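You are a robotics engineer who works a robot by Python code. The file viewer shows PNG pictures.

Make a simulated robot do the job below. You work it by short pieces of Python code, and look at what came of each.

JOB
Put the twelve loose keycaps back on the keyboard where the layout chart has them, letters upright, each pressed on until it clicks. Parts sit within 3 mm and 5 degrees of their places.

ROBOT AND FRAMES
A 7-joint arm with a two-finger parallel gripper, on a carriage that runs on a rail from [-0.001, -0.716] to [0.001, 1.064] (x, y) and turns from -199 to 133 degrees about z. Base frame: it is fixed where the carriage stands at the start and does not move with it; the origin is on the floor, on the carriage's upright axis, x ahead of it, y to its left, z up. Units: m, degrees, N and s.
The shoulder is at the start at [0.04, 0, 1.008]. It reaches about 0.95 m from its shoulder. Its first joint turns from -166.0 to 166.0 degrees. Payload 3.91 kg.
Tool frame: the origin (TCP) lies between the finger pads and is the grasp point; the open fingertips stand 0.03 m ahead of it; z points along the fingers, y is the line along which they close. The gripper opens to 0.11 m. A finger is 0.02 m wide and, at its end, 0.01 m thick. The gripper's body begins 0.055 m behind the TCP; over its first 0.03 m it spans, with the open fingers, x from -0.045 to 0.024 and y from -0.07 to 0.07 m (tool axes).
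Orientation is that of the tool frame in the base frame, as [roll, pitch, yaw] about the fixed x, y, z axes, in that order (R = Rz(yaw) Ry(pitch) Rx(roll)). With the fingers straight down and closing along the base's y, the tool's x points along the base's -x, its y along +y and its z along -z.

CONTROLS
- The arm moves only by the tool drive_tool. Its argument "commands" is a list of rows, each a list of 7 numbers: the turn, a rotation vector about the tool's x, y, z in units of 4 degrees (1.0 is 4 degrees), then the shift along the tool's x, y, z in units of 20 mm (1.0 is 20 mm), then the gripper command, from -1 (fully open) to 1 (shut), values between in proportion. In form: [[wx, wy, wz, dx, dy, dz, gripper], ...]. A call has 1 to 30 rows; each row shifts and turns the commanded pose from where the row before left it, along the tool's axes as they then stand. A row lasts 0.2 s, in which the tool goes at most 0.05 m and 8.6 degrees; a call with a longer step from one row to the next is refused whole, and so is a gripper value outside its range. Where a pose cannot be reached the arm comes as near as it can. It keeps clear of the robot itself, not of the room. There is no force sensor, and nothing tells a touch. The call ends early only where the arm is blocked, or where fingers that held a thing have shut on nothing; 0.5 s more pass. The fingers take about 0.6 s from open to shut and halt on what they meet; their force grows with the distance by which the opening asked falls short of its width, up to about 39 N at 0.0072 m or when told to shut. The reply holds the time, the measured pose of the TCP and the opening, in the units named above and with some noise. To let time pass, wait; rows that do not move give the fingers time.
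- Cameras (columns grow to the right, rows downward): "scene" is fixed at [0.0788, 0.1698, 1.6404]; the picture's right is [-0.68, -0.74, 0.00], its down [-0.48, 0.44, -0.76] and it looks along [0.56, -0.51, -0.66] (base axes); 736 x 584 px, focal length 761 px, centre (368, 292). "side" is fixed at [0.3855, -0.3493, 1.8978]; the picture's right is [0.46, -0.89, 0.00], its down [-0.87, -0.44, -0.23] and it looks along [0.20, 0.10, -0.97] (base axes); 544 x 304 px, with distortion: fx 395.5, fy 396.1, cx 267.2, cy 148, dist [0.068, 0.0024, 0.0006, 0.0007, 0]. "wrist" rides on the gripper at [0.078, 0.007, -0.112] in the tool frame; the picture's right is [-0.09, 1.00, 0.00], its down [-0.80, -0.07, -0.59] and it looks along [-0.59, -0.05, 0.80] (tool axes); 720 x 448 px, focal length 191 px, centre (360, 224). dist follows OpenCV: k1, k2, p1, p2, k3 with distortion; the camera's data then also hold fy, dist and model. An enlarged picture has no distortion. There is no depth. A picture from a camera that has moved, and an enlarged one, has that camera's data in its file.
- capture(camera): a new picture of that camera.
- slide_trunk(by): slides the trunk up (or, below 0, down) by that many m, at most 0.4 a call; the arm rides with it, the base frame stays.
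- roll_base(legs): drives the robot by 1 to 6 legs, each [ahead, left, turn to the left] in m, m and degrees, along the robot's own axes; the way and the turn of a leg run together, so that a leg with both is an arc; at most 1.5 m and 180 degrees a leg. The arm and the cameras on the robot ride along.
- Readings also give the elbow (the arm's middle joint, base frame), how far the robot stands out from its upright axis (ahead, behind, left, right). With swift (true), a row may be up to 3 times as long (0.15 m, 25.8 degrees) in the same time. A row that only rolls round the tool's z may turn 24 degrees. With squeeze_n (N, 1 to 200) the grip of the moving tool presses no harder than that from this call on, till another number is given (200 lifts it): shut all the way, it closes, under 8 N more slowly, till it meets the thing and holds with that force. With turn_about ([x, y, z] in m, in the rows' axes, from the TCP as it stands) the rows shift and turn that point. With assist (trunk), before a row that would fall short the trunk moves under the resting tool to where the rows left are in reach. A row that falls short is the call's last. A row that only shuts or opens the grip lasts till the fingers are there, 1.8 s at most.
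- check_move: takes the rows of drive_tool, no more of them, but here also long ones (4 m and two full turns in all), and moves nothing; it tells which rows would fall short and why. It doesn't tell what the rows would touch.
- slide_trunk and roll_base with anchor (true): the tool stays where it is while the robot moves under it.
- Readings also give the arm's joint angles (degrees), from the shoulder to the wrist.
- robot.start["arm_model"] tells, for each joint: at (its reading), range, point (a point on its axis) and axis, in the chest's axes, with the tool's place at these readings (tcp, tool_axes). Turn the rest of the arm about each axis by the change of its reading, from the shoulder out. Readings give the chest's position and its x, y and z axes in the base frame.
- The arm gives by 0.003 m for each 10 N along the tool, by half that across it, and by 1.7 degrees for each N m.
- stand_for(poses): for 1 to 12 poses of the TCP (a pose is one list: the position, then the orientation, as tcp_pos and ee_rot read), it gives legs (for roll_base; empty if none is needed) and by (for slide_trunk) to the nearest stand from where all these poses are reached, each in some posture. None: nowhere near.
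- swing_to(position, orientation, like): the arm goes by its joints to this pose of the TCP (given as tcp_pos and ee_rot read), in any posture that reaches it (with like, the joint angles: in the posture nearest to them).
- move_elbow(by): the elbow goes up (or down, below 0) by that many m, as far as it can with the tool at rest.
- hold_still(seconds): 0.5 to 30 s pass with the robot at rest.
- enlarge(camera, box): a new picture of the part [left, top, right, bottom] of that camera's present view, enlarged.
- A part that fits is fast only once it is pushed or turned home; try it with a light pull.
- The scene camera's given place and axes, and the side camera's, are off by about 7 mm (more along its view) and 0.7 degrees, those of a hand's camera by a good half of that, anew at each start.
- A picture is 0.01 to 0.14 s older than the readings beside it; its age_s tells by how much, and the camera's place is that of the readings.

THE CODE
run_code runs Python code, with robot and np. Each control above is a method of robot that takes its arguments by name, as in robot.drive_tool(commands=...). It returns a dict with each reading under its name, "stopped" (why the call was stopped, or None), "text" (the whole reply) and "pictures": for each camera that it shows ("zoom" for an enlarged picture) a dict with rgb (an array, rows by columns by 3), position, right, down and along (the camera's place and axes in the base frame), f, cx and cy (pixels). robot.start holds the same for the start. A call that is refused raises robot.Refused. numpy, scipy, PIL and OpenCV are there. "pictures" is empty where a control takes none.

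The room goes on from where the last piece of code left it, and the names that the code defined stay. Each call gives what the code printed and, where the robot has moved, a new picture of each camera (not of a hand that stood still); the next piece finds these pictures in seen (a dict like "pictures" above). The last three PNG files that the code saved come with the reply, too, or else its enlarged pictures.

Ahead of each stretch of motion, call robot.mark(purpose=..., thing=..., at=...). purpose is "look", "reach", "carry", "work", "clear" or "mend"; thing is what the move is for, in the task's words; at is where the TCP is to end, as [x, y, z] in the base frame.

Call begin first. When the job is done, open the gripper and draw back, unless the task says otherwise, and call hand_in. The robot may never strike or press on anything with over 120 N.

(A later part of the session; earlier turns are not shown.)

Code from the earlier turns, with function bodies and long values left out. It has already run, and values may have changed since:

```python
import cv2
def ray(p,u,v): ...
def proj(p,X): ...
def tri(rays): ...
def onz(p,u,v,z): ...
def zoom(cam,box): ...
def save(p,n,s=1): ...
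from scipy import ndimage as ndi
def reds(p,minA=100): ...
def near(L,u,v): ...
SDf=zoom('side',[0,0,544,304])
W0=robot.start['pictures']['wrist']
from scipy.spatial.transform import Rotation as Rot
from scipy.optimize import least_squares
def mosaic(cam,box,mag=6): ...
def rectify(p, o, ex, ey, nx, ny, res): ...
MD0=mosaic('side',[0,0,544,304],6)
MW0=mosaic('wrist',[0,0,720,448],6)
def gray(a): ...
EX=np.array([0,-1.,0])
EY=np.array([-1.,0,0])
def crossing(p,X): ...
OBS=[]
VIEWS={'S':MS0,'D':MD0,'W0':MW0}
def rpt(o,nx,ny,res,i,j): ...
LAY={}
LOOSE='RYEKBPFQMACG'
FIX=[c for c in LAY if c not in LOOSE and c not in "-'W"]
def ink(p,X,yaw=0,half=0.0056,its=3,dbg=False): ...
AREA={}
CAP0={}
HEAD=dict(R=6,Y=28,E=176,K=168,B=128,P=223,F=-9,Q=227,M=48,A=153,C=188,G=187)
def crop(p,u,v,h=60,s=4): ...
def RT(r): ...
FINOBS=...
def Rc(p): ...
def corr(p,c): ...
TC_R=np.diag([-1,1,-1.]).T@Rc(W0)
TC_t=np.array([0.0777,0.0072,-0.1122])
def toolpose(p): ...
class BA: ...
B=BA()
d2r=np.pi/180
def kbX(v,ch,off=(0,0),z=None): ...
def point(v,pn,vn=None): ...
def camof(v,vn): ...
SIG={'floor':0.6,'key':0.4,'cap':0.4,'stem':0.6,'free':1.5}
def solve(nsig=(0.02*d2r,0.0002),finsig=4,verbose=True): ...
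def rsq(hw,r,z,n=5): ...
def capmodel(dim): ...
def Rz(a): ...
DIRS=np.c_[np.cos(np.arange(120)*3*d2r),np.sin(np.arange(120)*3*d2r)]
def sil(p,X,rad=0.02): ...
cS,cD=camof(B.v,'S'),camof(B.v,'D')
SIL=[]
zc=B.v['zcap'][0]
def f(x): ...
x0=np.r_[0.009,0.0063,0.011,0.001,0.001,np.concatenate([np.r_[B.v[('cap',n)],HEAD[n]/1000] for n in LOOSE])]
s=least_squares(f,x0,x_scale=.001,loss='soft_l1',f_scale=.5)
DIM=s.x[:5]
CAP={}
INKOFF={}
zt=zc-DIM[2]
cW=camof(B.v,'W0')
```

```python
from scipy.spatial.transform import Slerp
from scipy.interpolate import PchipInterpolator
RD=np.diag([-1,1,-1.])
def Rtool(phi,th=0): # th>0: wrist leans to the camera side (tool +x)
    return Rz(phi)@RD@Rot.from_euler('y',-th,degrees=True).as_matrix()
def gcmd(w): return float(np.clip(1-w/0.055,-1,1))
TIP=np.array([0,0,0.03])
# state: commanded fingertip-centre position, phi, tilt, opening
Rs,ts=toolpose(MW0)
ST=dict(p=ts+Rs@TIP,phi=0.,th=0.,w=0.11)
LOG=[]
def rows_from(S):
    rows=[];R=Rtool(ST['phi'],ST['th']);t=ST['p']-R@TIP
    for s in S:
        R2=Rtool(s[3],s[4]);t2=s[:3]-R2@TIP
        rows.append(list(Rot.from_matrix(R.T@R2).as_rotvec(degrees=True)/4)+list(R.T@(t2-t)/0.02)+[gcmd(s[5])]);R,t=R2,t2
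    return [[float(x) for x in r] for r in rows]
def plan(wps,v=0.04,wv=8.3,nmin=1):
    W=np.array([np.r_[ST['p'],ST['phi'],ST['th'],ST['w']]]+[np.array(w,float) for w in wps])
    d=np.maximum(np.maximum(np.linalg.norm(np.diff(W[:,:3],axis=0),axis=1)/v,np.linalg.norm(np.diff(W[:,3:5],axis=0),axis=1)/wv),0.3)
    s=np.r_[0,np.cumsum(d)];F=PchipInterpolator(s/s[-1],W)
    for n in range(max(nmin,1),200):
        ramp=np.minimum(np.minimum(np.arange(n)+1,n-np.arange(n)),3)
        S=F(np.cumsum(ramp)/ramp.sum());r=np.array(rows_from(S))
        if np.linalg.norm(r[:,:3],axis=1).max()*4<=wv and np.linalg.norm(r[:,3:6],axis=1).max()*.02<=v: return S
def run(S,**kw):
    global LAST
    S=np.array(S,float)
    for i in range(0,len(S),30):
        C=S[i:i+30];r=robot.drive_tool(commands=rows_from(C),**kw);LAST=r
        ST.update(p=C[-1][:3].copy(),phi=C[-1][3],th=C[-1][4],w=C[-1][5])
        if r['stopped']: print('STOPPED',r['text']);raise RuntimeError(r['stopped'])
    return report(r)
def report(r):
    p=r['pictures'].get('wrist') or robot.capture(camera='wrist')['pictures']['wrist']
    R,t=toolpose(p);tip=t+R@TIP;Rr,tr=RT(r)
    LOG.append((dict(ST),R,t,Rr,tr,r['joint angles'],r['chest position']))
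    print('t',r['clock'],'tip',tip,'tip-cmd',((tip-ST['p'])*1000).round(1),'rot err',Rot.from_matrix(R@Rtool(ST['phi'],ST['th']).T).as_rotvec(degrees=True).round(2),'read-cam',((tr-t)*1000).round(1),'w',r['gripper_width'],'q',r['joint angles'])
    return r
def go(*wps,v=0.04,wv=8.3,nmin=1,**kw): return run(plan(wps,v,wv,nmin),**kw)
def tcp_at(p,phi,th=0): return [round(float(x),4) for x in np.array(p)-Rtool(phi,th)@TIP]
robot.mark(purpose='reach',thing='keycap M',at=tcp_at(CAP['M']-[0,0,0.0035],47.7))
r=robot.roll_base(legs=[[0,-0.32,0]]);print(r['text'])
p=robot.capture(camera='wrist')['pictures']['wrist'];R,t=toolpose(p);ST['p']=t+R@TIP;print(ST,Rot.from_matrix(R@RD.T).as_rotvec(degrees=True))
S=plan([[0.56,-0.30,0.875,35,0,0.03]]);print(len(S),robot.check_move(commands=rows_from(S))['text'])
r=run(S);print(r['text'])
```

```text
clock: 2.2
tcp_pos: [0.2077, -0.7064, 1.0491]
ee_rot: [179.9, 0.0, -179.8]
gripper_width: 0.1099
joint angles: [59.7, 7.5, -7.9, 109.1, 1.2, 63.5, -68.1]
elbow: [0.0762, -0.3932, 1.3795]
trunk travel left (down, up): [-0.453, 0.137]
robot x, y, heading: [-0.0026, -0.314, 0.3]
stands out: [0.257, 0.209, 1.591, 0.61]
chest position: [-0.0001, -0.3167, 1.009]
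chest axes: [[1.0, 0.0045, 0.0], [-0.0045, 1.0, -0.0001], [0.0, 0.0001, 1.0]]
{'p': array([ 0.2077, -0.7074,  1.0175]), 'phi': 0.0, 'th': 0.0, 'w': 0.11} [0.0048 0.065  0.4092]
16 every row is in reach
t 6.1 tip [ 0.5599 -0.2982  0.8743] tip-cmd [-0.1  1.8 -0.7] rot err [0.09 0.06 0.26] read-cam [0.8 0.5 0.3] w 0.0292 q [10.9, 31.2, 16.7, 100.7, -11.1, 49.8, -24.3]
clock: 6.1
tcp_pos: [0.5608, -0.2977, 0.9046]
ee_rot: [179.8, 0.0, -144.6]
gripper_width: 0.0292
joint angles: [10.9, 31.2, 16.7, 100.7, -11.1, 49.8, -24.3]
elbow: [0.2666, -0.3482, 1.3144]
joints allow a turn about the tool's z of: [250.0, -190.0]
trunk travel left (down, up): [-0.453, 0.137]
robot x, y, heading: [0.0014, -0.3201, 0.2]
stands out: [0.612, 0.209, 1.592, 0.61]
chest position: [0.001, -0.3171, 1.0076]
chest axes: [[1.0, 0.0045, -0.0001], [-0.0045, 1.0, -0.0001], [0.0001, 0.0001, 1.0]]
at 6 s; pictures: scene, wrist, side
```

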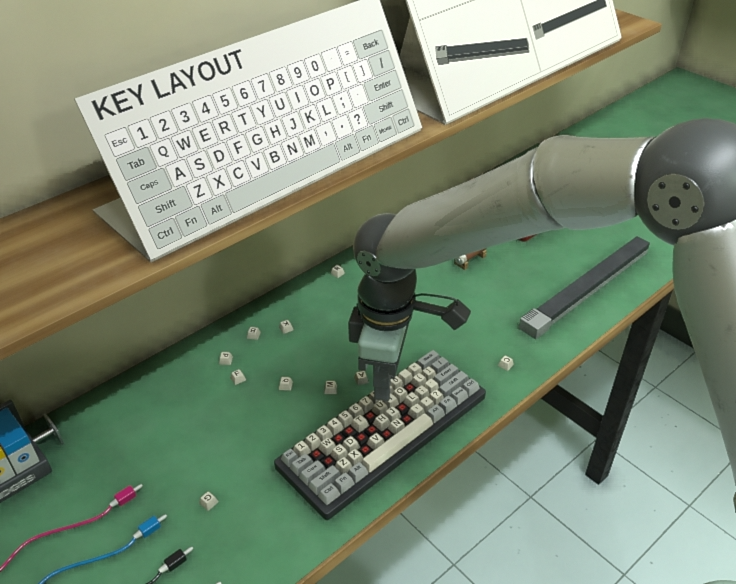

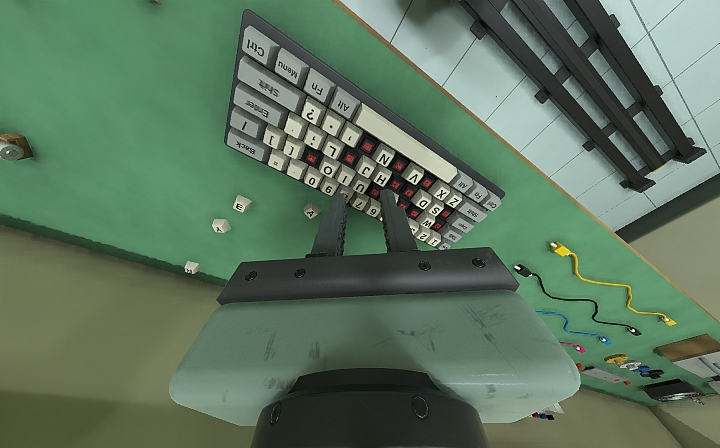

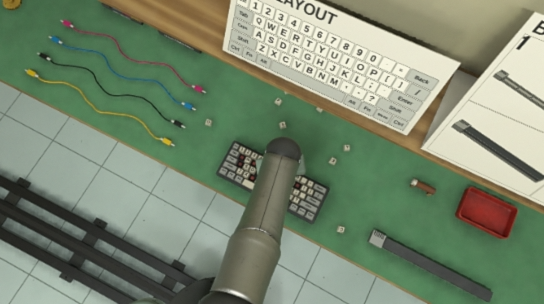

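```python
ST['phi']=35.26;ST['p']=np.array([0.5595,-0.2982,0.8747])
MW1=mosaic('wrist',[130,0,720,300]);MS1=mosaic('scene',[320,190,490,430]);MD1=mosaic('side',[230,125,330,215])
VIEWS['W1']=MW1
def addW(vn,c,caps='',tol=0.003,floor=True):
    p=VIEWS[vn];OBS[:]=[o for o in OBS if o[0]!=vn];rep=[]
    for ch in FIX:
        if AREA[ch][0]<8: continue
        X=point(B.v,('key',ch))
        if (X-c['position'])@c['along']<0.02: continue
        r=ink(c,X)
        if r is not None and np.linalg.norm(r[0]-X)<tol and abs(r[1]/AREA[ch][0]/1.04-1)<0.1:
            OBS.append((vn,('key',ch),proj(c,r[0])[0]));rep.append((ch,((r[0]-X)[:2]*1000).round(1).tolist(),round(float(r[1]/AREA[ch][0]),2)))
    for n in caps:
        X=point(B.v,('cap',n));r=ink(c,X,HEAD[n])
        if r is not None and np.linalg.norm(r[0]-X)<tol:
            OBS.append((vn,('cap',n),proj(c,r[0])[0]));rep.append(('cap'+n,((r[0]-X)[:2]*1000).round(1).tolist(),round(float(r[1]),1)))
    if floor:
      for i in range(-2,3):
        for j in range(-6,7):
            X=point(B.v,('floor',i,j))
            if (X-c['position'])@c['along']<0.1: continue
            Y=crossing(c,X)
            if Y is not None and np.linalg.norm(Y-X)<0.008: OBS.append((vn,('floor',i,j),proj(c,Y)[0]));rep.append((i,j,((Y-X)[:2]*1000).round(1).tolist()))
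    return rep
print(addW('W1',corr(MW1,B.v['W']),'EYA'))
solve(nsig=(0.08*d2r,0.0007))
cS=camof(B.v,'S');cD=camof(B.v,'D')
def circ(im,p,X,r,col=(255,0,0),s=1):
    uv=proj(p,X)[0];cv2.circle(im,tuple((uv*s).astype(int)),int(s*p['f']*r/((X-p['position'])@p['along'])),col,1)
wr=ST['p']+[0,0,0.235]
ims=[]
for p in (corr(MS1,B.v['S']),corr(MD1,B.v['D'])):
    im=p['rgb'].copy()
    for r in (0.035,0.04,0.045): circ(im,p,wr,r)
    ims.append(im)
save(ims[0],'a.png');save(ims[1],'b.png',2);save(crop(MW1,(365-130)*6,200*6,h=330,s=2)[0],'c.png')
```

```text
[('1', [-1.2, -1.1], 1.11), ('2', [-1.1, -0.9], 1.1), ('6', [-1.1, -0.2], 1.11), ('7', [-1.1, -0.0], 1.13), ('9', [-1.1, 0.3], 1.13), ('0', [-1.1, 0.5], 1.13), ('U', [-0.9, 0.1], 1.13), ('I', [-0.9, 0.2], 1.12), ('O', [-0.9, 0.4], 1.12), ('S', [-0.8, -0.8], 1.14), ('D', [-0.7, -0.6], 1.1), ('H', [-0.7, -0.1], 1.12), ('J', [-0.7, 0.1], 1.13), ('L', [-0.7, 0.4], 1.12), ('Z', [-0.6, -0.9], 1.13), ('X', [-0.6, -0.7], 1.12), ('V', [-0.5, -0.4], 1.11), ('N', [-0.5, -0.0], 1.12), ('capE', [-1.6, 1.0], 32.7), ('capY', [-1.5, 1.6], 24.0), ('capA', [-1.4, 0.4], 28.9), (-2, 2, [2.7, -1.1]), (-2, 3, [2.8, -1.7]), (-2, 4, [3.2, -1.8])]
W0 floor 22 0.16 | W0 free 2 0.65 | 
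D floor 6 0.23 | D key 30 0.12 | D cap 8 0.22 | D stem 12 0.09 | D free 6 0.6 | 
S floor 2 0.24 | S key 30 0.07 | S cap 12 0.23 | S stem 12 0.09 | S free 5 0.34 | 
W1 floor 3 0.37 | W1 key 18 0.08 | W1 cap 3 0.51 | 
fing [[0.2, -1.5], [1.3, 2.0], [-0.7, -2.4], [-1.4, 1.2]]
S [-0.41 -0.33 -0.04] [ 2.43  5.68 -2.66] +- [1.7  1.09 1.6 ]
D [ 0.5   0.15 -0.09] [ 1.23 -1.63  6.72] +- [1.   1.19 1.72]
W [-0.28 -0.08 -0.06] [-2.82 -3.41 -3.55] +- [0.39 0.36 0.81]
('n', 'W0') [-0.05 -0.02 -0.01] [ 0.19 -0.3   0.42] +- [0.64 0.6  0.66]
('n', 'W1') [0.02 0.02 0.01] [-0.18  0.36 -0.66] +- [0.64 0.62 0.64]
floor [347.53 -24.83 -17.87 274.77] [1.18 0.73 2.29 0.23]
kb [ 548.44 -286.82   -0.25   18.94  831.71  825.18] [0.74 0.73 2.4  0.03 0.87 0.92]
zcap [809.23] [0.87]
stemb [ 0.01 -0.  ] [0.14 0.17]
at 6 s; pictures: a.png, b.png, c.png
```

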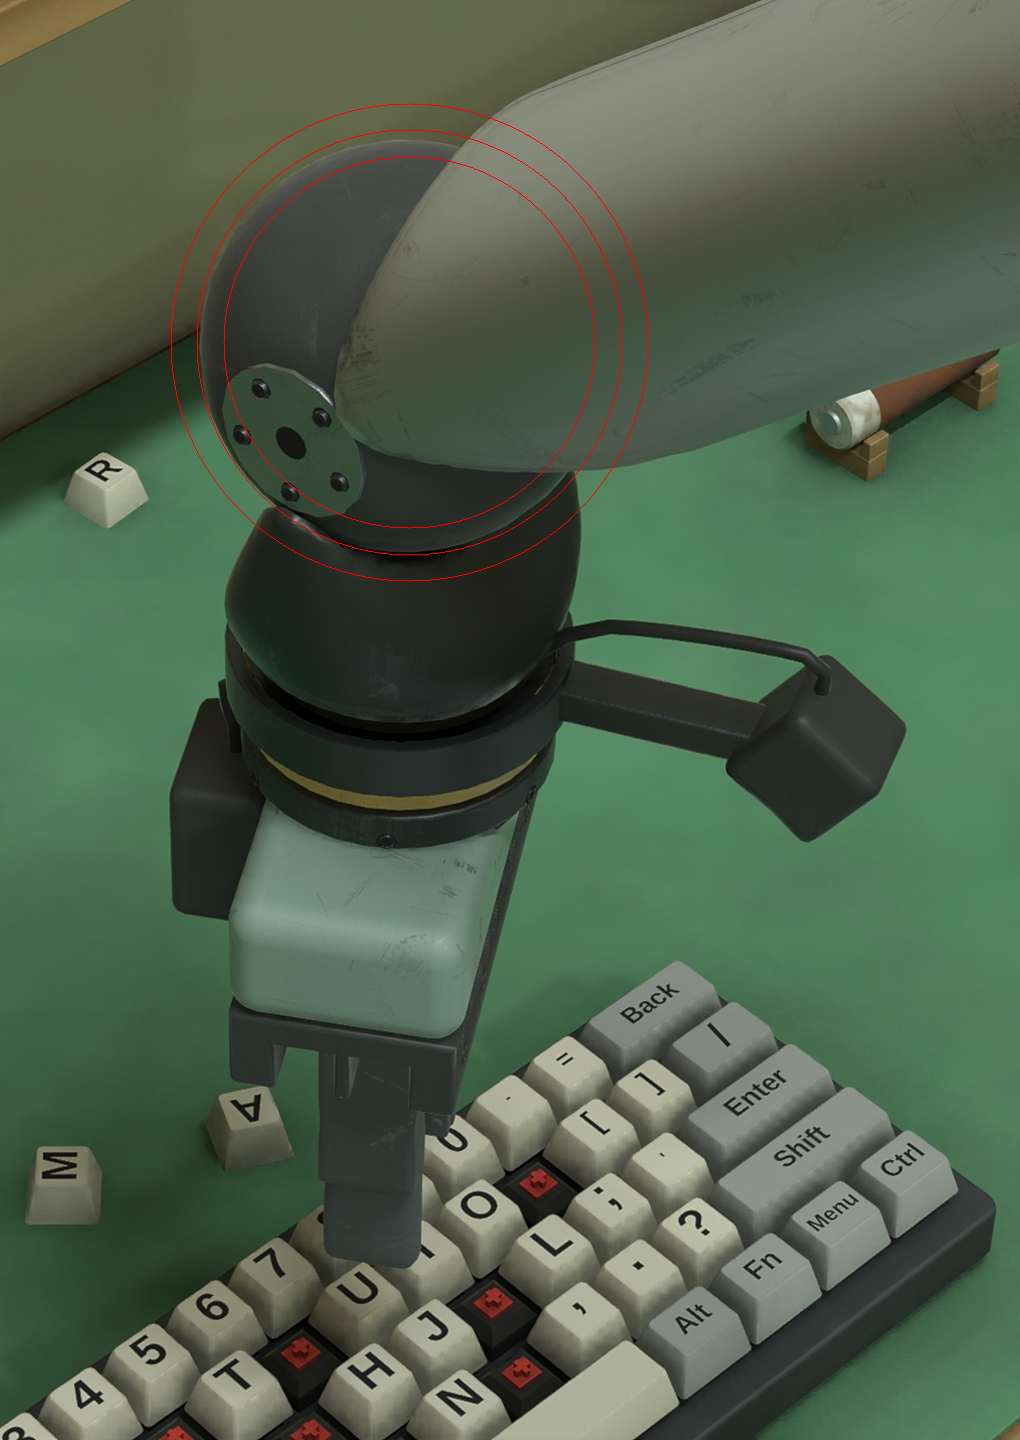

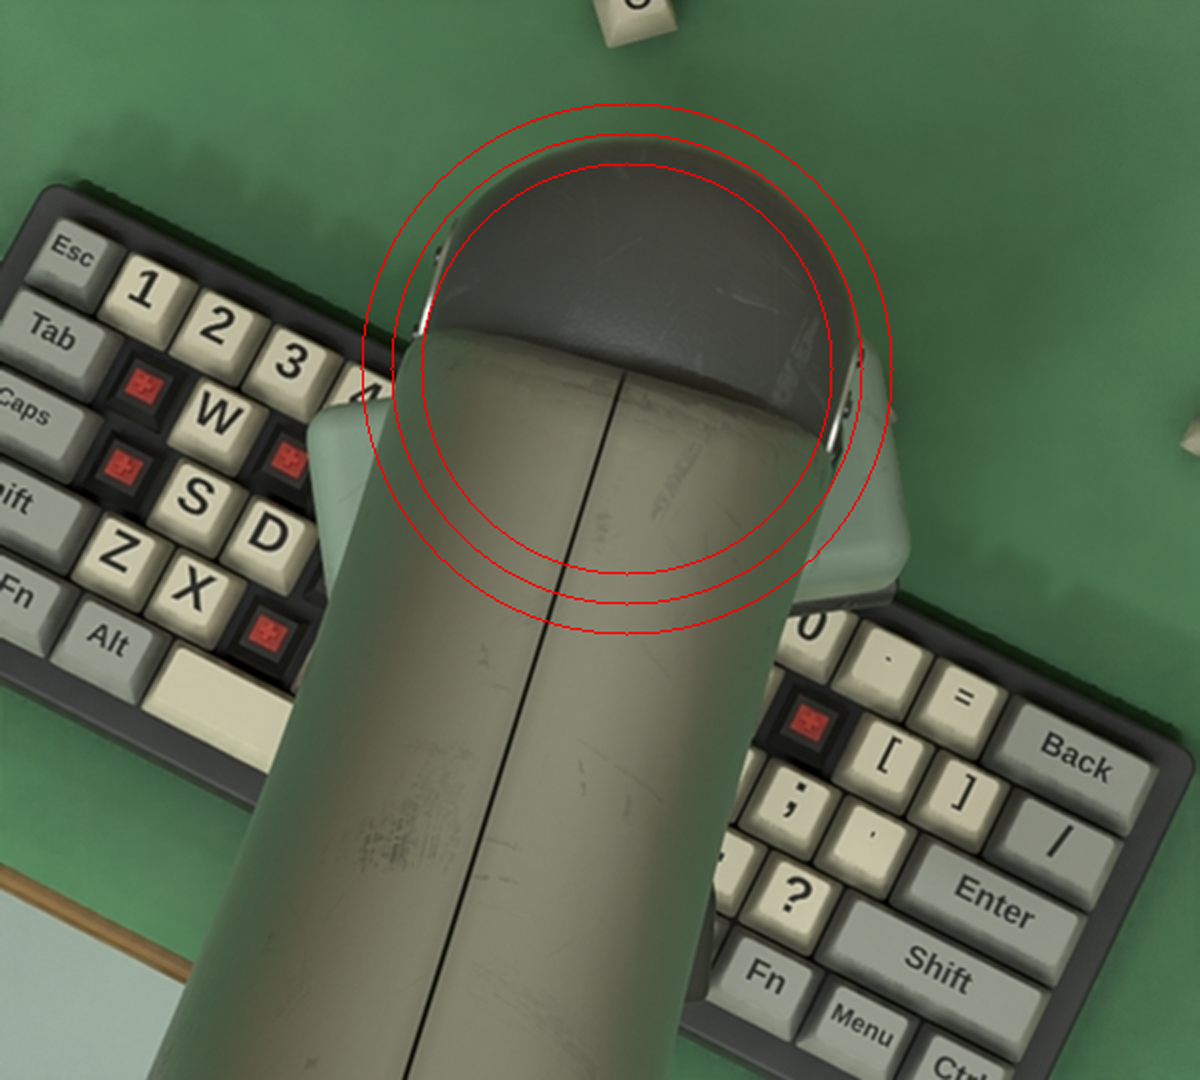

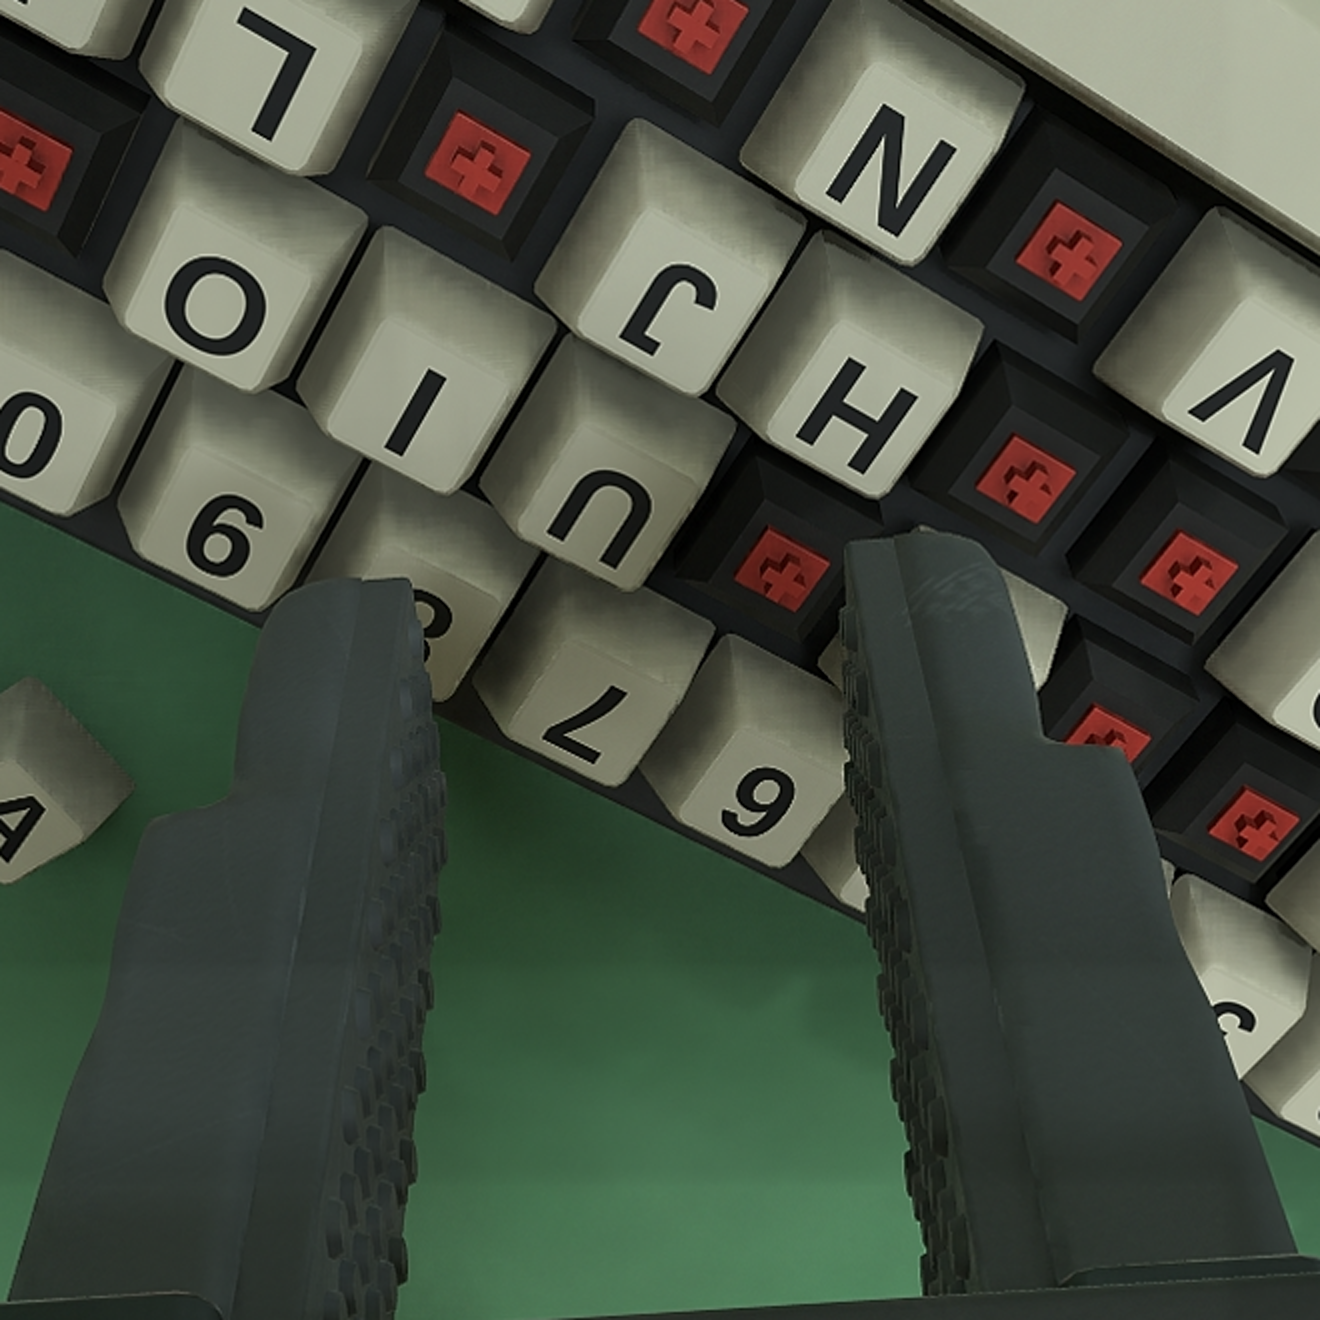

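```python
def enh(a): 
    a=a.astype(np.float32);lo,hi=np.percentile(a,1),np.percentile(a,99);return (np.clip((a-lo)/(hi-lo),0,1)**0.7*255).astype(np.uint8)
L=[(MW0,b) for a,b in FINOBS]+[(MW1,((365-130)*6-330+412/2,1200-330+580/2)),(MW1,((365-130)*6-330+845/2,1200-330+541/2))]
cs=[crop(p,*uv,h=25,s=8) for p,uv in L];print([c[1] for c in cs])
save(np.vstack([np.hstack([enh(cs[i][0]) for i in row]) for row in ((0,1,4),(2,3,5))]),'a.png')
```

```text
[(1759, 1155), (1795, 1268), (2553, 1093), (2536, 1215), (1261, 1135), (1477, 1115)]
at 6 s; pictures: a.png
```

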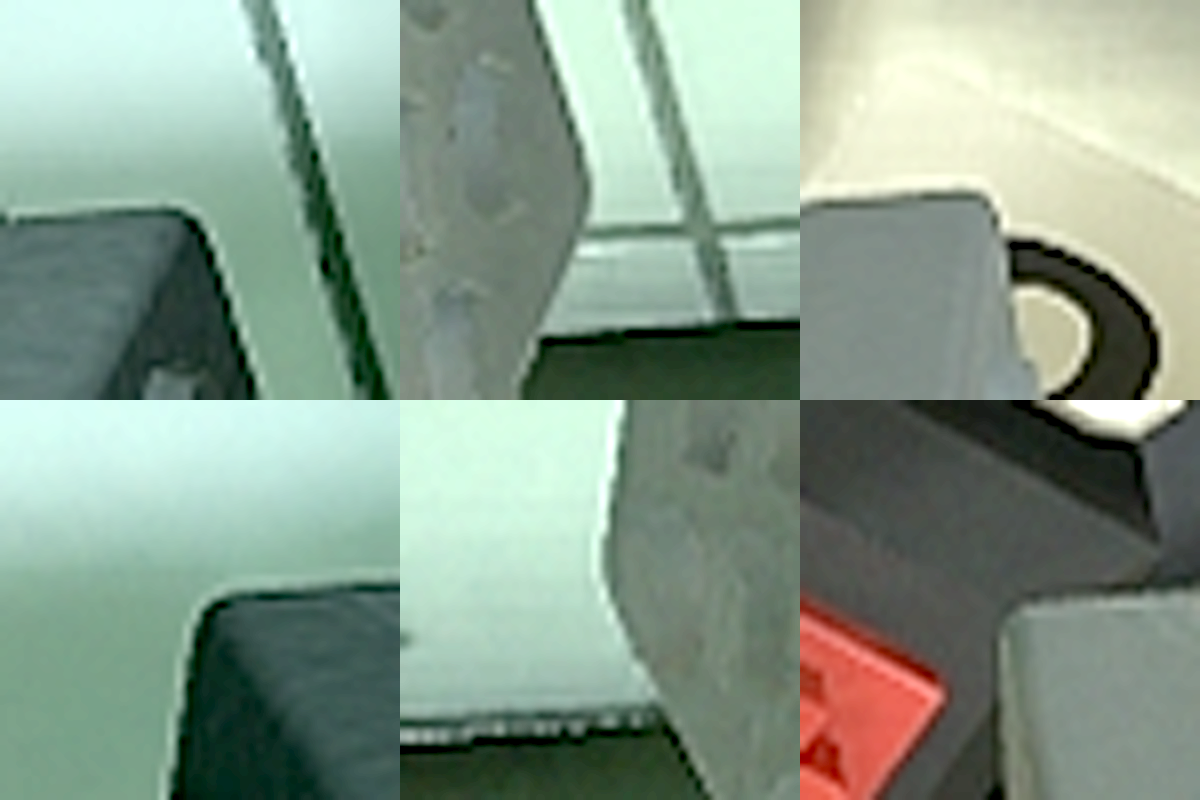

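```python
FIN=[(1,-1,0.11,(1783.6,1180.6)),(-1,-1,0.11,(1819.4,1291.8)),(1,1,0.11,(2577.5,1117.6)),(-1,1,0.11,(2561.2,1238.8)),(1,-1,0.0293,(1285.5+780,1158.6)),(1,1,0.0293,(1501.8+780,1140.8))]
B.add('fin',[0.0097,0.0004,0.0297],[0.0004,0.0003,0.0002])
EXTRA=[]
def toolof(v,vn):
    q=camof(v,vn);return toolfromcam(q,v)
def toolfromcam(q,v=None):
    v=v or B.v;c=v['W'];Rtc=TC_R@Rot.from_rotvec(c[:3]).as_matrix();ttc=TC_t+TC_R@c[3:]
    R=Rc(q)@Rtc.T;return R,q['position']-R@ttc
def solve(nsig=(0.1*d2r,0.0007),finsig=0.7,verbose=True):
    for vn,pn,uv in OBS:
        if pn[0]=='key': B.add(pn,[0.0007,0],[.002,.002])
        elif pn[0]=='cap': B.add(pn,CAP0[pn[1]][:2])
        if vn[0]=='W': B.add(('n',vn),np.zeros(6),[nsig[0]]*3+[nsig[1]]*3)
    ks=list(B.v);ix=np.cumsum([0]+[len(B.v[k]) for k in ks])
    un=lambda x:{k:x[ix[i]:ix[i+1]] for i,k in enumerate(ks)}
    by={}
    for o in OBS: by.setdefault(o[0],[]).append(o)
    def f(x,rep=False):
        v=un(x);out=[]
        for vn,L in by.items():
            e=proj(camof(v,vn),np.array([point(v,o[1],vn) for o in L]))-np.array([o[2] for o in L])
            if rep:
                for t in SIG:
                    m=[o[1][0]==t for o in L]
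                    if any(m): print(vn,t,sum(m),np.sqrt((e[m]**2).mean()).round(2),end=' | ')
                print()
            out.append((e/np.array([SIG[o[1][0]] for o in L])[:,None]).ravel())
        R,t=toolpose(MW0);hx,re,zz=v['fin']
        e=proj(corr(MW0,v['W']),np.array([R@np.array([a*hx,b*(w/2+re),zz])+t for a,b,w,uv in FIN]))-np.array([o[3] for o in FIN]);out.append(e.ravel()/finsig)
        if rep: print('fing',e.round(1).tolist())
        for g in EXTRA:
            out.append(g(v))
            if rep: print('extra',out[-1].round(1))
        for k,(m,s) in B.pr.items(): out.append((v[k]-m)/s)
        return np.concatenate(out)
    x0=np.concatenate([B.v[k] for k in ks])
    s=least_squares(f,x0,x_scale=0.001,loss='soft_l1',f_scale=2,max_nfev=40)
    B.v=un(s.x);sd=un(np.sqrt(np.diag(np.linalg.inv(s.jac.T@s.jac))));B.sd=sd
    for n in LOOSE: CAP[n]=point(B.v,('cap',n))-Rz(HEAD[n])@INKOFF[n]
    if verbose:
        f(s.x,True)
        for k in ['S','D','W']+[k for k in ks if k[0]=='n']: print(k,(B.v[k][:3]/d2r).round(2),(B.v[k][3:]*1000).round(2),'+-',(sd[k][3:]*1000).round(2))
        for k in ('floor','kb','zcap','fin'): print(k,(B.v[k]*1000).round(2),(sd[k]*1000).round(2))
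SIG.update(key=0.25,cap=0.35,stem=0.3,floor=0.5)
solve()
def drawfing(p,R,t,w,h=110,s=5):
    im,o=crop(p,*proj(p,t+R@np.array([0,0,0.022]))[0],h=h,s=s);im=enh(im)
    for sy in (-1,1):
        for z in (0.03,0.012):
            P=np.array([[x,sy*(w/2+y),z] for x,y in ((.01,0),(.01,.01),(-.01,.01),(-.01,0))])
            cv2.polylines(im,[((proj(p,P@R.T+t)-o)*s).astype(np.int32)],True,(255,0,0) if z==0.03 else (255,255,0),1)
    return im
R,t=toolof(B.v,'W1');print(t+R@TIP,Rot.from_matrix(R@RD.T).as_rotvec(degrees=True))
save(drawfing(corr(MS1,B.v['S']),R,t,0.0293),'a.png')
```

```text
W0 floor 22 0.16 | W0 free 2 0.64 | 
D floor 6 0.24 | D key 30 0.11 | D cap 8 0.23 | D stem 12 0.08 | D free 6 0.57 | 
S floor 2 0.24 | S key 30 0.06 | S cap 12 0.23 | S stem 12 0.09 | S free 5 0.33 | 
W1 floor 3 0.35 | W1 key 18 0.07 | W1 cap 3 0.53 | 
fing [[-0.1, -0.2], [0.1, 0.6], [0.3, 0.3], [-0.4, -0.7], [0.1, -0.4], [0.1, 0.4]]
S [-0.4  -0.35 -0.03] [ 2.93  4.95 -4.43] +- [1.25 0.88 1.23]
D [ 0.52  0.16 -0.09] [ 0.89 -1.28  4.8 ] +- [0.87 1.03 1.29]
W [-0.28 -0.09 -0.09] [-2.77 -3.1  -4.76] +- [0.23 0.26 0.37]
('n', 'W0') [-0.05 -0.01  0.01] [ 0.04 -0.35  0.48] +- [0.58 0.59 0.66]
('n', 'W1') [0.   0.02 0.03] [-0.07  0.48 -0.62] +- [0.58 0.62 0.6 ]
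floor [347.44 -24.6  -17.81 275.03] [0.93 0.65 1.44 0.17]
kb [ 548.17 -286.83   -0.24   18.96  832.82  826.27] [0.66 0.62 1.49 0.02 0.67 0.72]
zcap [810.34] [0.67]
fin [ 9.63  0.46 29.69] [0.06 0.09 0.2 ]
[ 0.5599 -0.2982  0.8751] [ 0.146   0.0437 35.2572]
at 6 s; pictures: a.png
```

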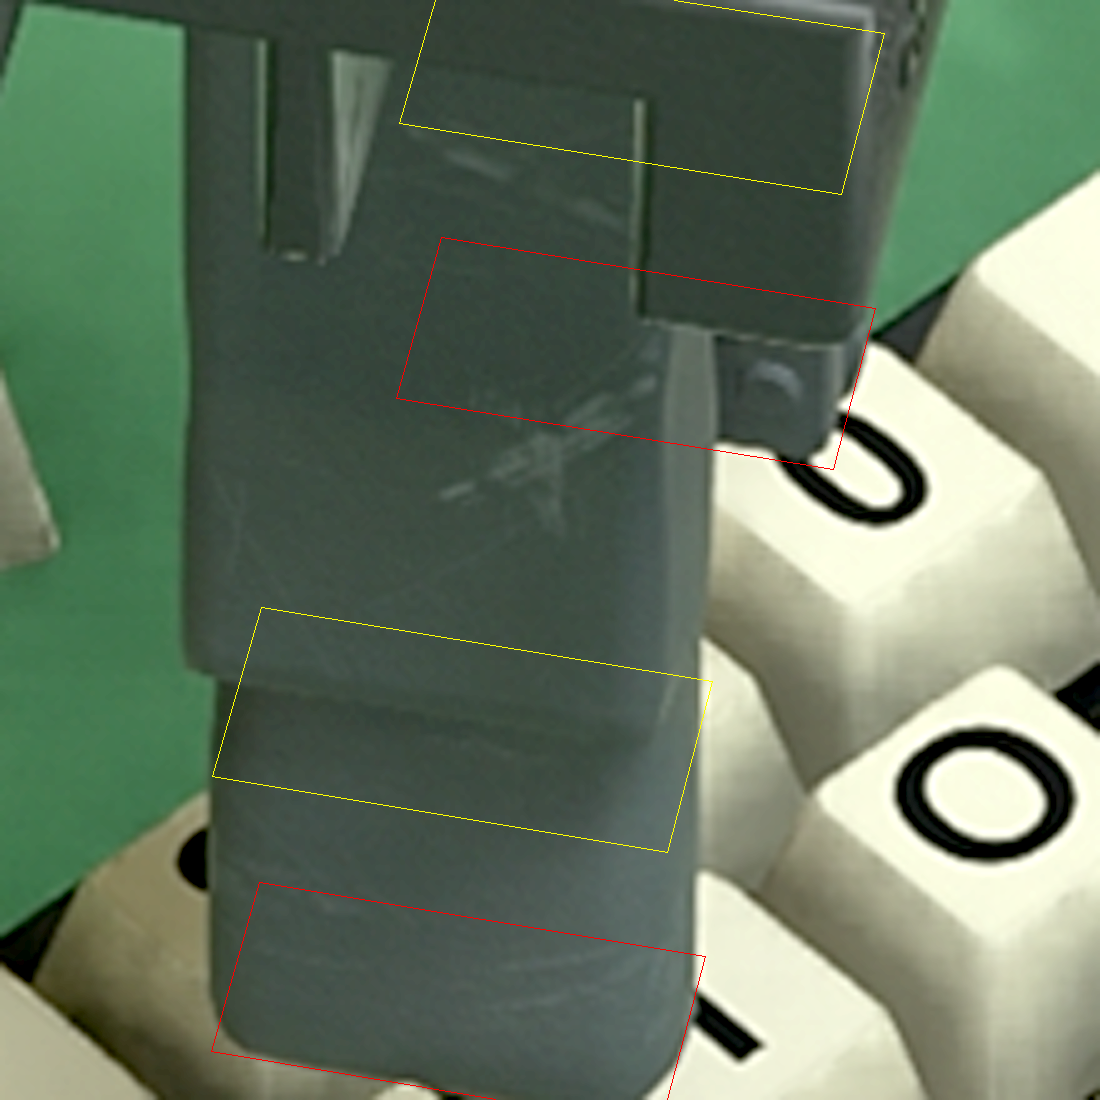

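```python
cS=camof(B.v,'S');cD=camof(B.v,'D');cW=camof(B.v,'W0')
def xz(r1,r2):
    A=np.c_[r1[1][[0,2]],-r2[1][[0,2]]];s=np.linalg.solve(A,(r2[0]-r1[0])[[0,2]]);return r1[0]+s[0]*r1[1]
print('shelf low edge',xz(ray(cS,500/5.52*6,(220.6+454/5.52)*6),ray(cW,(480+700/4.5)*6,(298.4+586/4.5)*6)))
print('side view edge',onz(cD,*proj(MD0,onz(SDf,600/2,195/2,1.1))[0],1.11))
def clear(s,cy=-0.317,zs=1.008):
    R=Rtool(s[3],s[4]);tip=np.array(s[:3]);w=tip-R[:,2]*0.235;sh=np.array([0.041,cy,zs]);d=w-sh;L=np.linalg.norm(d)
    if L>0.743: return dict(reach=L,shelf=-1,wall=-1)
    a=np.arccos((L*L+0.362**2-0.382**2)/(2*L*0.362))+6*d2r;u=-d/L;n=np.array([0,0,1.])-u*u[2];n/=np.linalg.norm(n)
    f=u*np.cos(a)+n*np.sin(a);ts=np.linspace(0,0.25,26);P=w+ts[:,None]*f;rad=0.04+ts*0.025
    sc=(np.hypot(np.clip(0.687-P[:,0],0,None),np.clip(1.099-P[:,2],0,None))-rad).min()
    Bx=np.array([[x,y,z] for x in (-0.024,0.024) for y in (-.066,.066) for z in (-0.055,-0.11)]+[[-0.045,y,z] for y in (-.04,.04) for z in (-0.055,-0.12)]+[[0.11,y,z] for y in (-.015,.03) for z in (-0.10,-0.145)]+[[x,y,z] for x in (-.01,.01) for y in (-s[5]/2-.015,s[5]/2+.015) for z in (0.03,-0.05)])
    Q=(Bx-TIP)@R.T+tip
    return dict(reach=L,shelf=sc,wall=0.889-max(Q[:,0].max(),w[0]+.04))
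def chk(S):
    C=[clear(s) for s in S];o=dict(n=len(S),reach=round(max(c['reach'] for c in C),3),shelf=round(min(c['shelf'] for c in C),4),wall=round(min(c['wall'] for c in C),4));return o
c=CAP['M'];h=HEAD['M']
S=plan([[c[0]-0.02,c[1]-0.003,0.835,h-2,0,0.03],[c[0]-0.002,c[1],0.817,h,0,0.03],[c[0],c[1],c[2]-0.003,h,0,0.03]],v=0.025)
print(c,chk(S))
assert chk(S)['shelf']>0.01
r=run(S)
MW2=mosaic('wrist',[200,40,600,270]);VIEWS['W2']=MW2
print(addW('W2',corr(MW2,B.v['W']),'EYAMQ',floor=False))
solve()
R,t=toolof(B.v,'W2');print(t+R@TIP,Rot.from_matrix(R@RD.T).as_rotvec(degrees=True),CAP['M'])
def look(cam,X,hw=50):
    if cam=='wrist':
        p=mosaic('wrist',[305,165,425,240]);return corr(p,B.v['W'])
    P=camof(B.v,'S' if cam=='scene' else 'D');u,v=proj(P,X)[0]/6
    return corr(mosaic(cam,[u-hw,v-hw*.8,u+hw,v+hw*.8]),B.v['S' if cam=='scene' else 'D'])
save(drawfing(look('scene',c),R,t,r['gripper_width']),'a.png');save(look('wrist',c),'b.png',1.5)
```

```text
shelf low edge [ 0.7099 -0.0095  1.1022]
side view edge [ 0.6887 -0.2721  1.11  ]
[ 0.6584 -0.2825  0.8103] {'n': 8, 'reach': np.float64(0.619), 'shelf': np.float64(0.0131), 'wall': np.float64(0.1656)}
t 8.3 tip [ 0.6579 -0.2838  0.8049] tip-cmd [-0.5 -1.3 -2.5] rot err [-0.06  0.28 -0.02] read-cam [-0.6  0.3  2.1] w 0.0292 q [8.3, 50.1, 18.3, 78.7, -17.2, 54.2, -33.6]
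[('2', [0.9, -2.9], 1.1), ('3', [0.9, -2.4], 1.12), ('4', [0.8, -2.1], 1.12), ('5', [0.8, -1.7], 1.13), ('6', [0.9, -1.4], 1.14), ('T', [1.1, -1.5], 1.13), ('U', [1.1, -0.9], 1.12), ('D', [1.5, -2.1], 1.1), ('H', [1.4, -1.1], 1.12), ('V', [1.8, -1.6], 1.12), ('capA', [-0.0, -0.5], 29.3)]
W0 floor 22 0.16 | W0 free 2 0.73 | 
D floor 6 0.23 | D key 30 0.12 | D cap 8 0.22 | D stem 12 0.09 | D free 6 0.58 | 
S floor 2 0.23 | S key 30 0.06 | S cap 12 0.25 | S stem 12 0.09 | S free 5 0.35 | 
W1 floor 3 0.36 | W1 key 18 0.08 | W1 cap 3 0.51 | 
W2 key 10 0.04 | W2 cap 1 0.06 | 
fing [[-0.1, -0.2], [0.1, 0.6], [0.3, 0.2], [-0.5, -0.7], [0.1, -0.4], [0.1, 0.3]]
S [-0.39 -0.32 -0.03] [ 2.32  5.5  -3.95] +- [1.1  0.78 1.2 ]
D [ 0.5   0.16 -0.08] [ 1.06 -1.69  5.25] +- [0.79 0.87 1.26]
W [-0.3  -0.07 -0.08] [-2.83 -3.15 -4.8 ] +- [0.21 0.23 0.37]
('n', 'W0') [-0.03 -0.03  0.01] [-0.   -0.5   0.74] +- [0.56 0.58 0.68]
('n', 'W1') [0.05 0.01 0.03] [-0.21  0.33  0.02] +- [0.45 0.47 0.49]
('n', 'W2') [-0.07  0.05  0.  ] [ 0.24  0.41 -1.11] +- [0.48 0.49 0.51]
floor [347.38 -24.84 -17.95 274.95] [0.81 0.59 1.26 0.17]
kb [ 548.39 -286.9    -0.36   18.96  832.1   825.55] [0.51 0.49 1.3  0.02 0.57 0.63]
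zcap [809.61] [0.57]
fin [ 9.63  0.46 29.67] [0.06 0.09 0.2 ]
[ 0.6576 -0.2836  0.8061] [ 0.1288  0.2268 47.7381] [ 0.6586 -0.2826  0.8096]
at 8 s; pictures: scene, wrist, side, a.png, b.png
```

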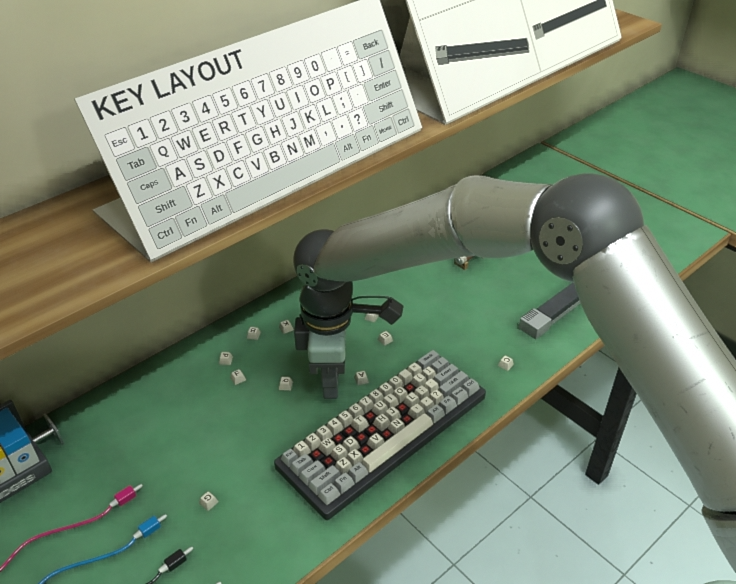

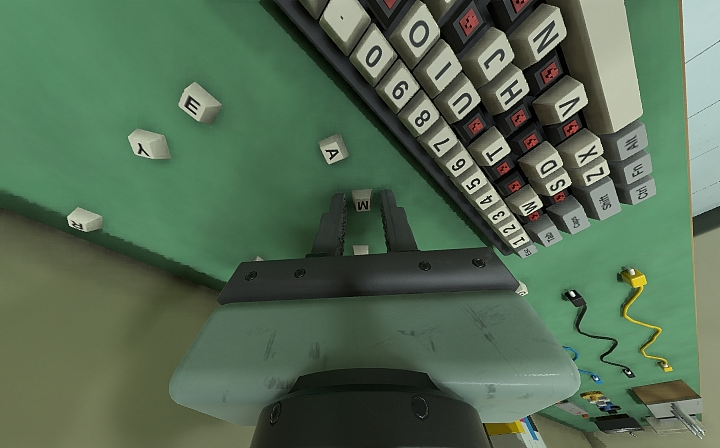

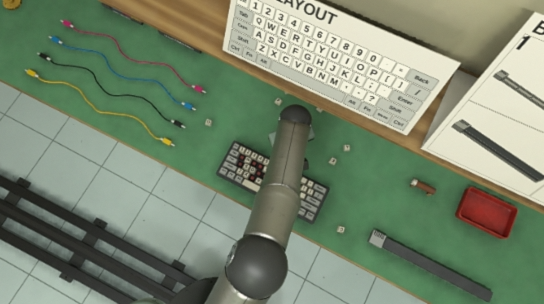

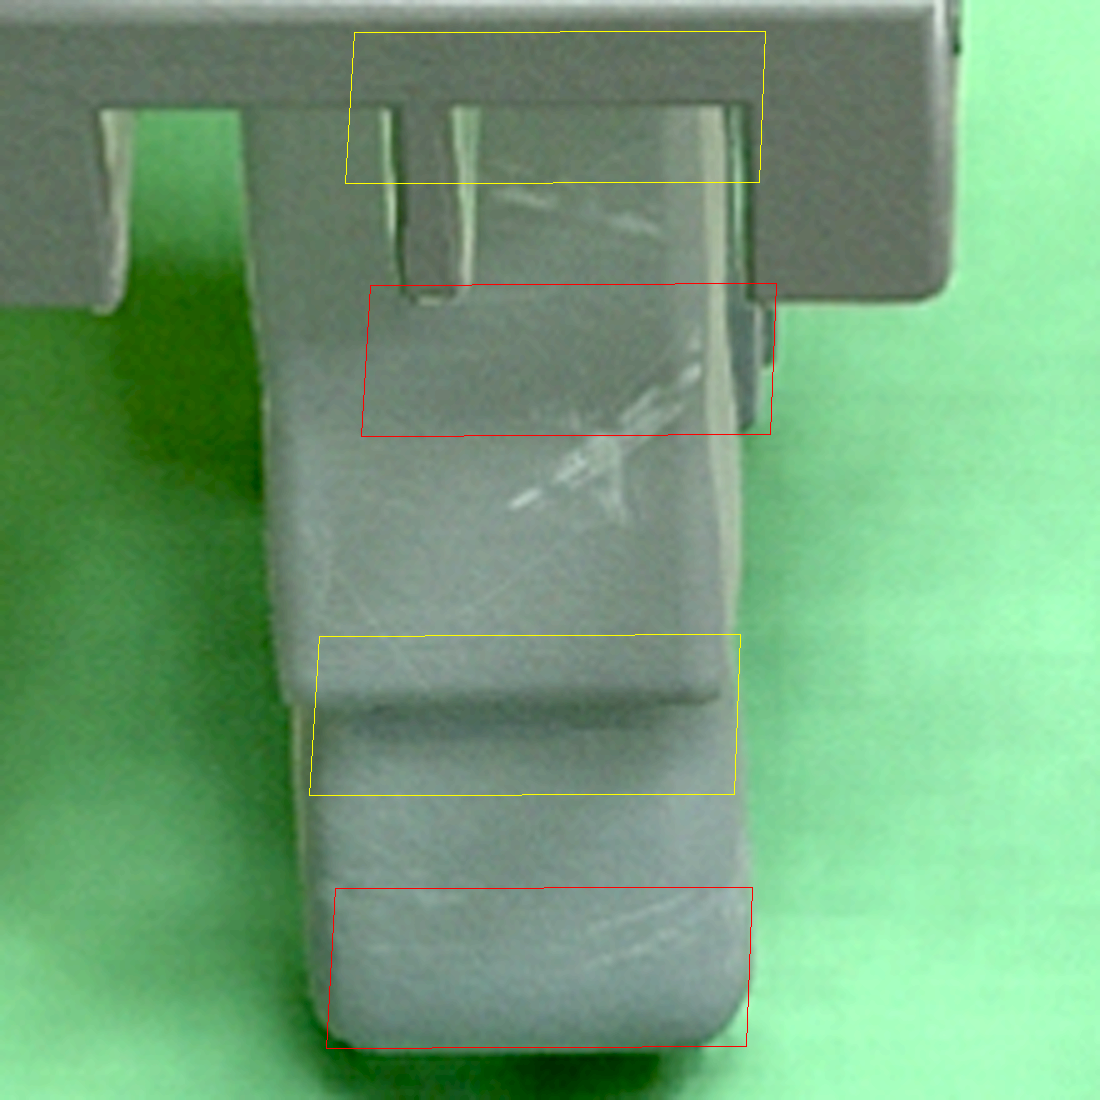

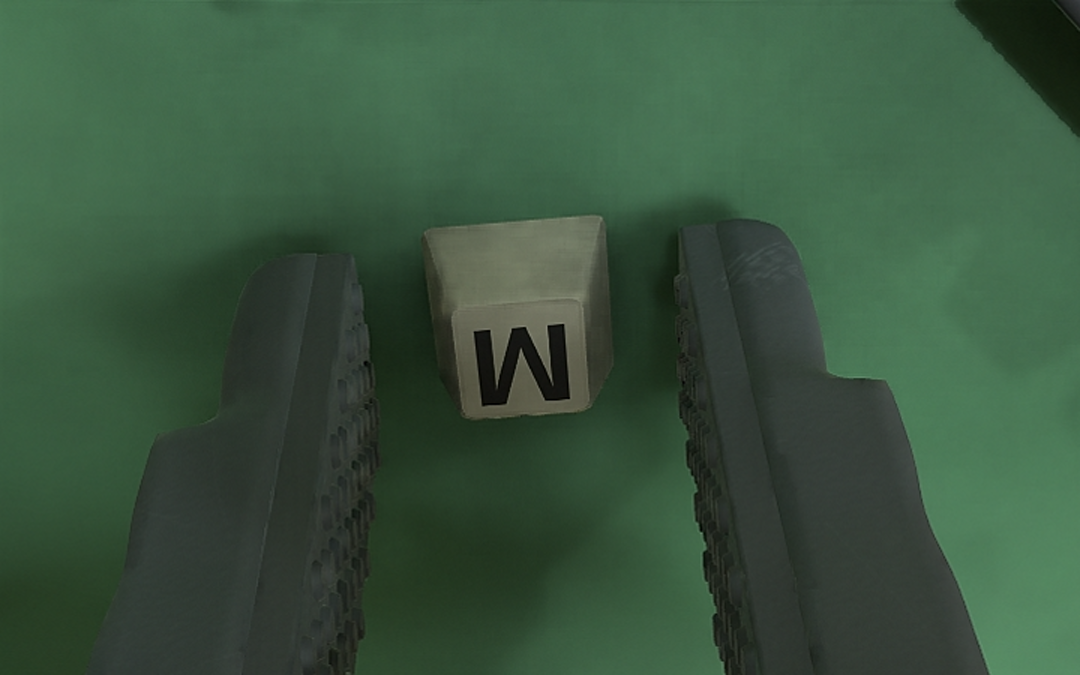

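```python
e=CAP['M']-(t+R@TIP);p=ST['p']+[e[0]*0.8,e[1]*0.8,0]
r=run([np.r_[p,ST['phi'],0,0.022],np.r_[p,ST['phi'],0,0.0]],squeeze_n=10)
save(look('wrist',c),'b.png',1.5)
```

```text
t 9.8 tip [ 0.6584 -0.2829  0.8069] tip-cmd [-0.8 -1.2 -0.5] rot err [0.04 0.18 0.07] read-cam [-0.5  0.7  3.3] w 0.0129 q [8.3, 50.1, 18.3, 78.3, -17.1, 54.6, -33.6]
at 10 s; pictures: scene, wrist, side, b.png
```

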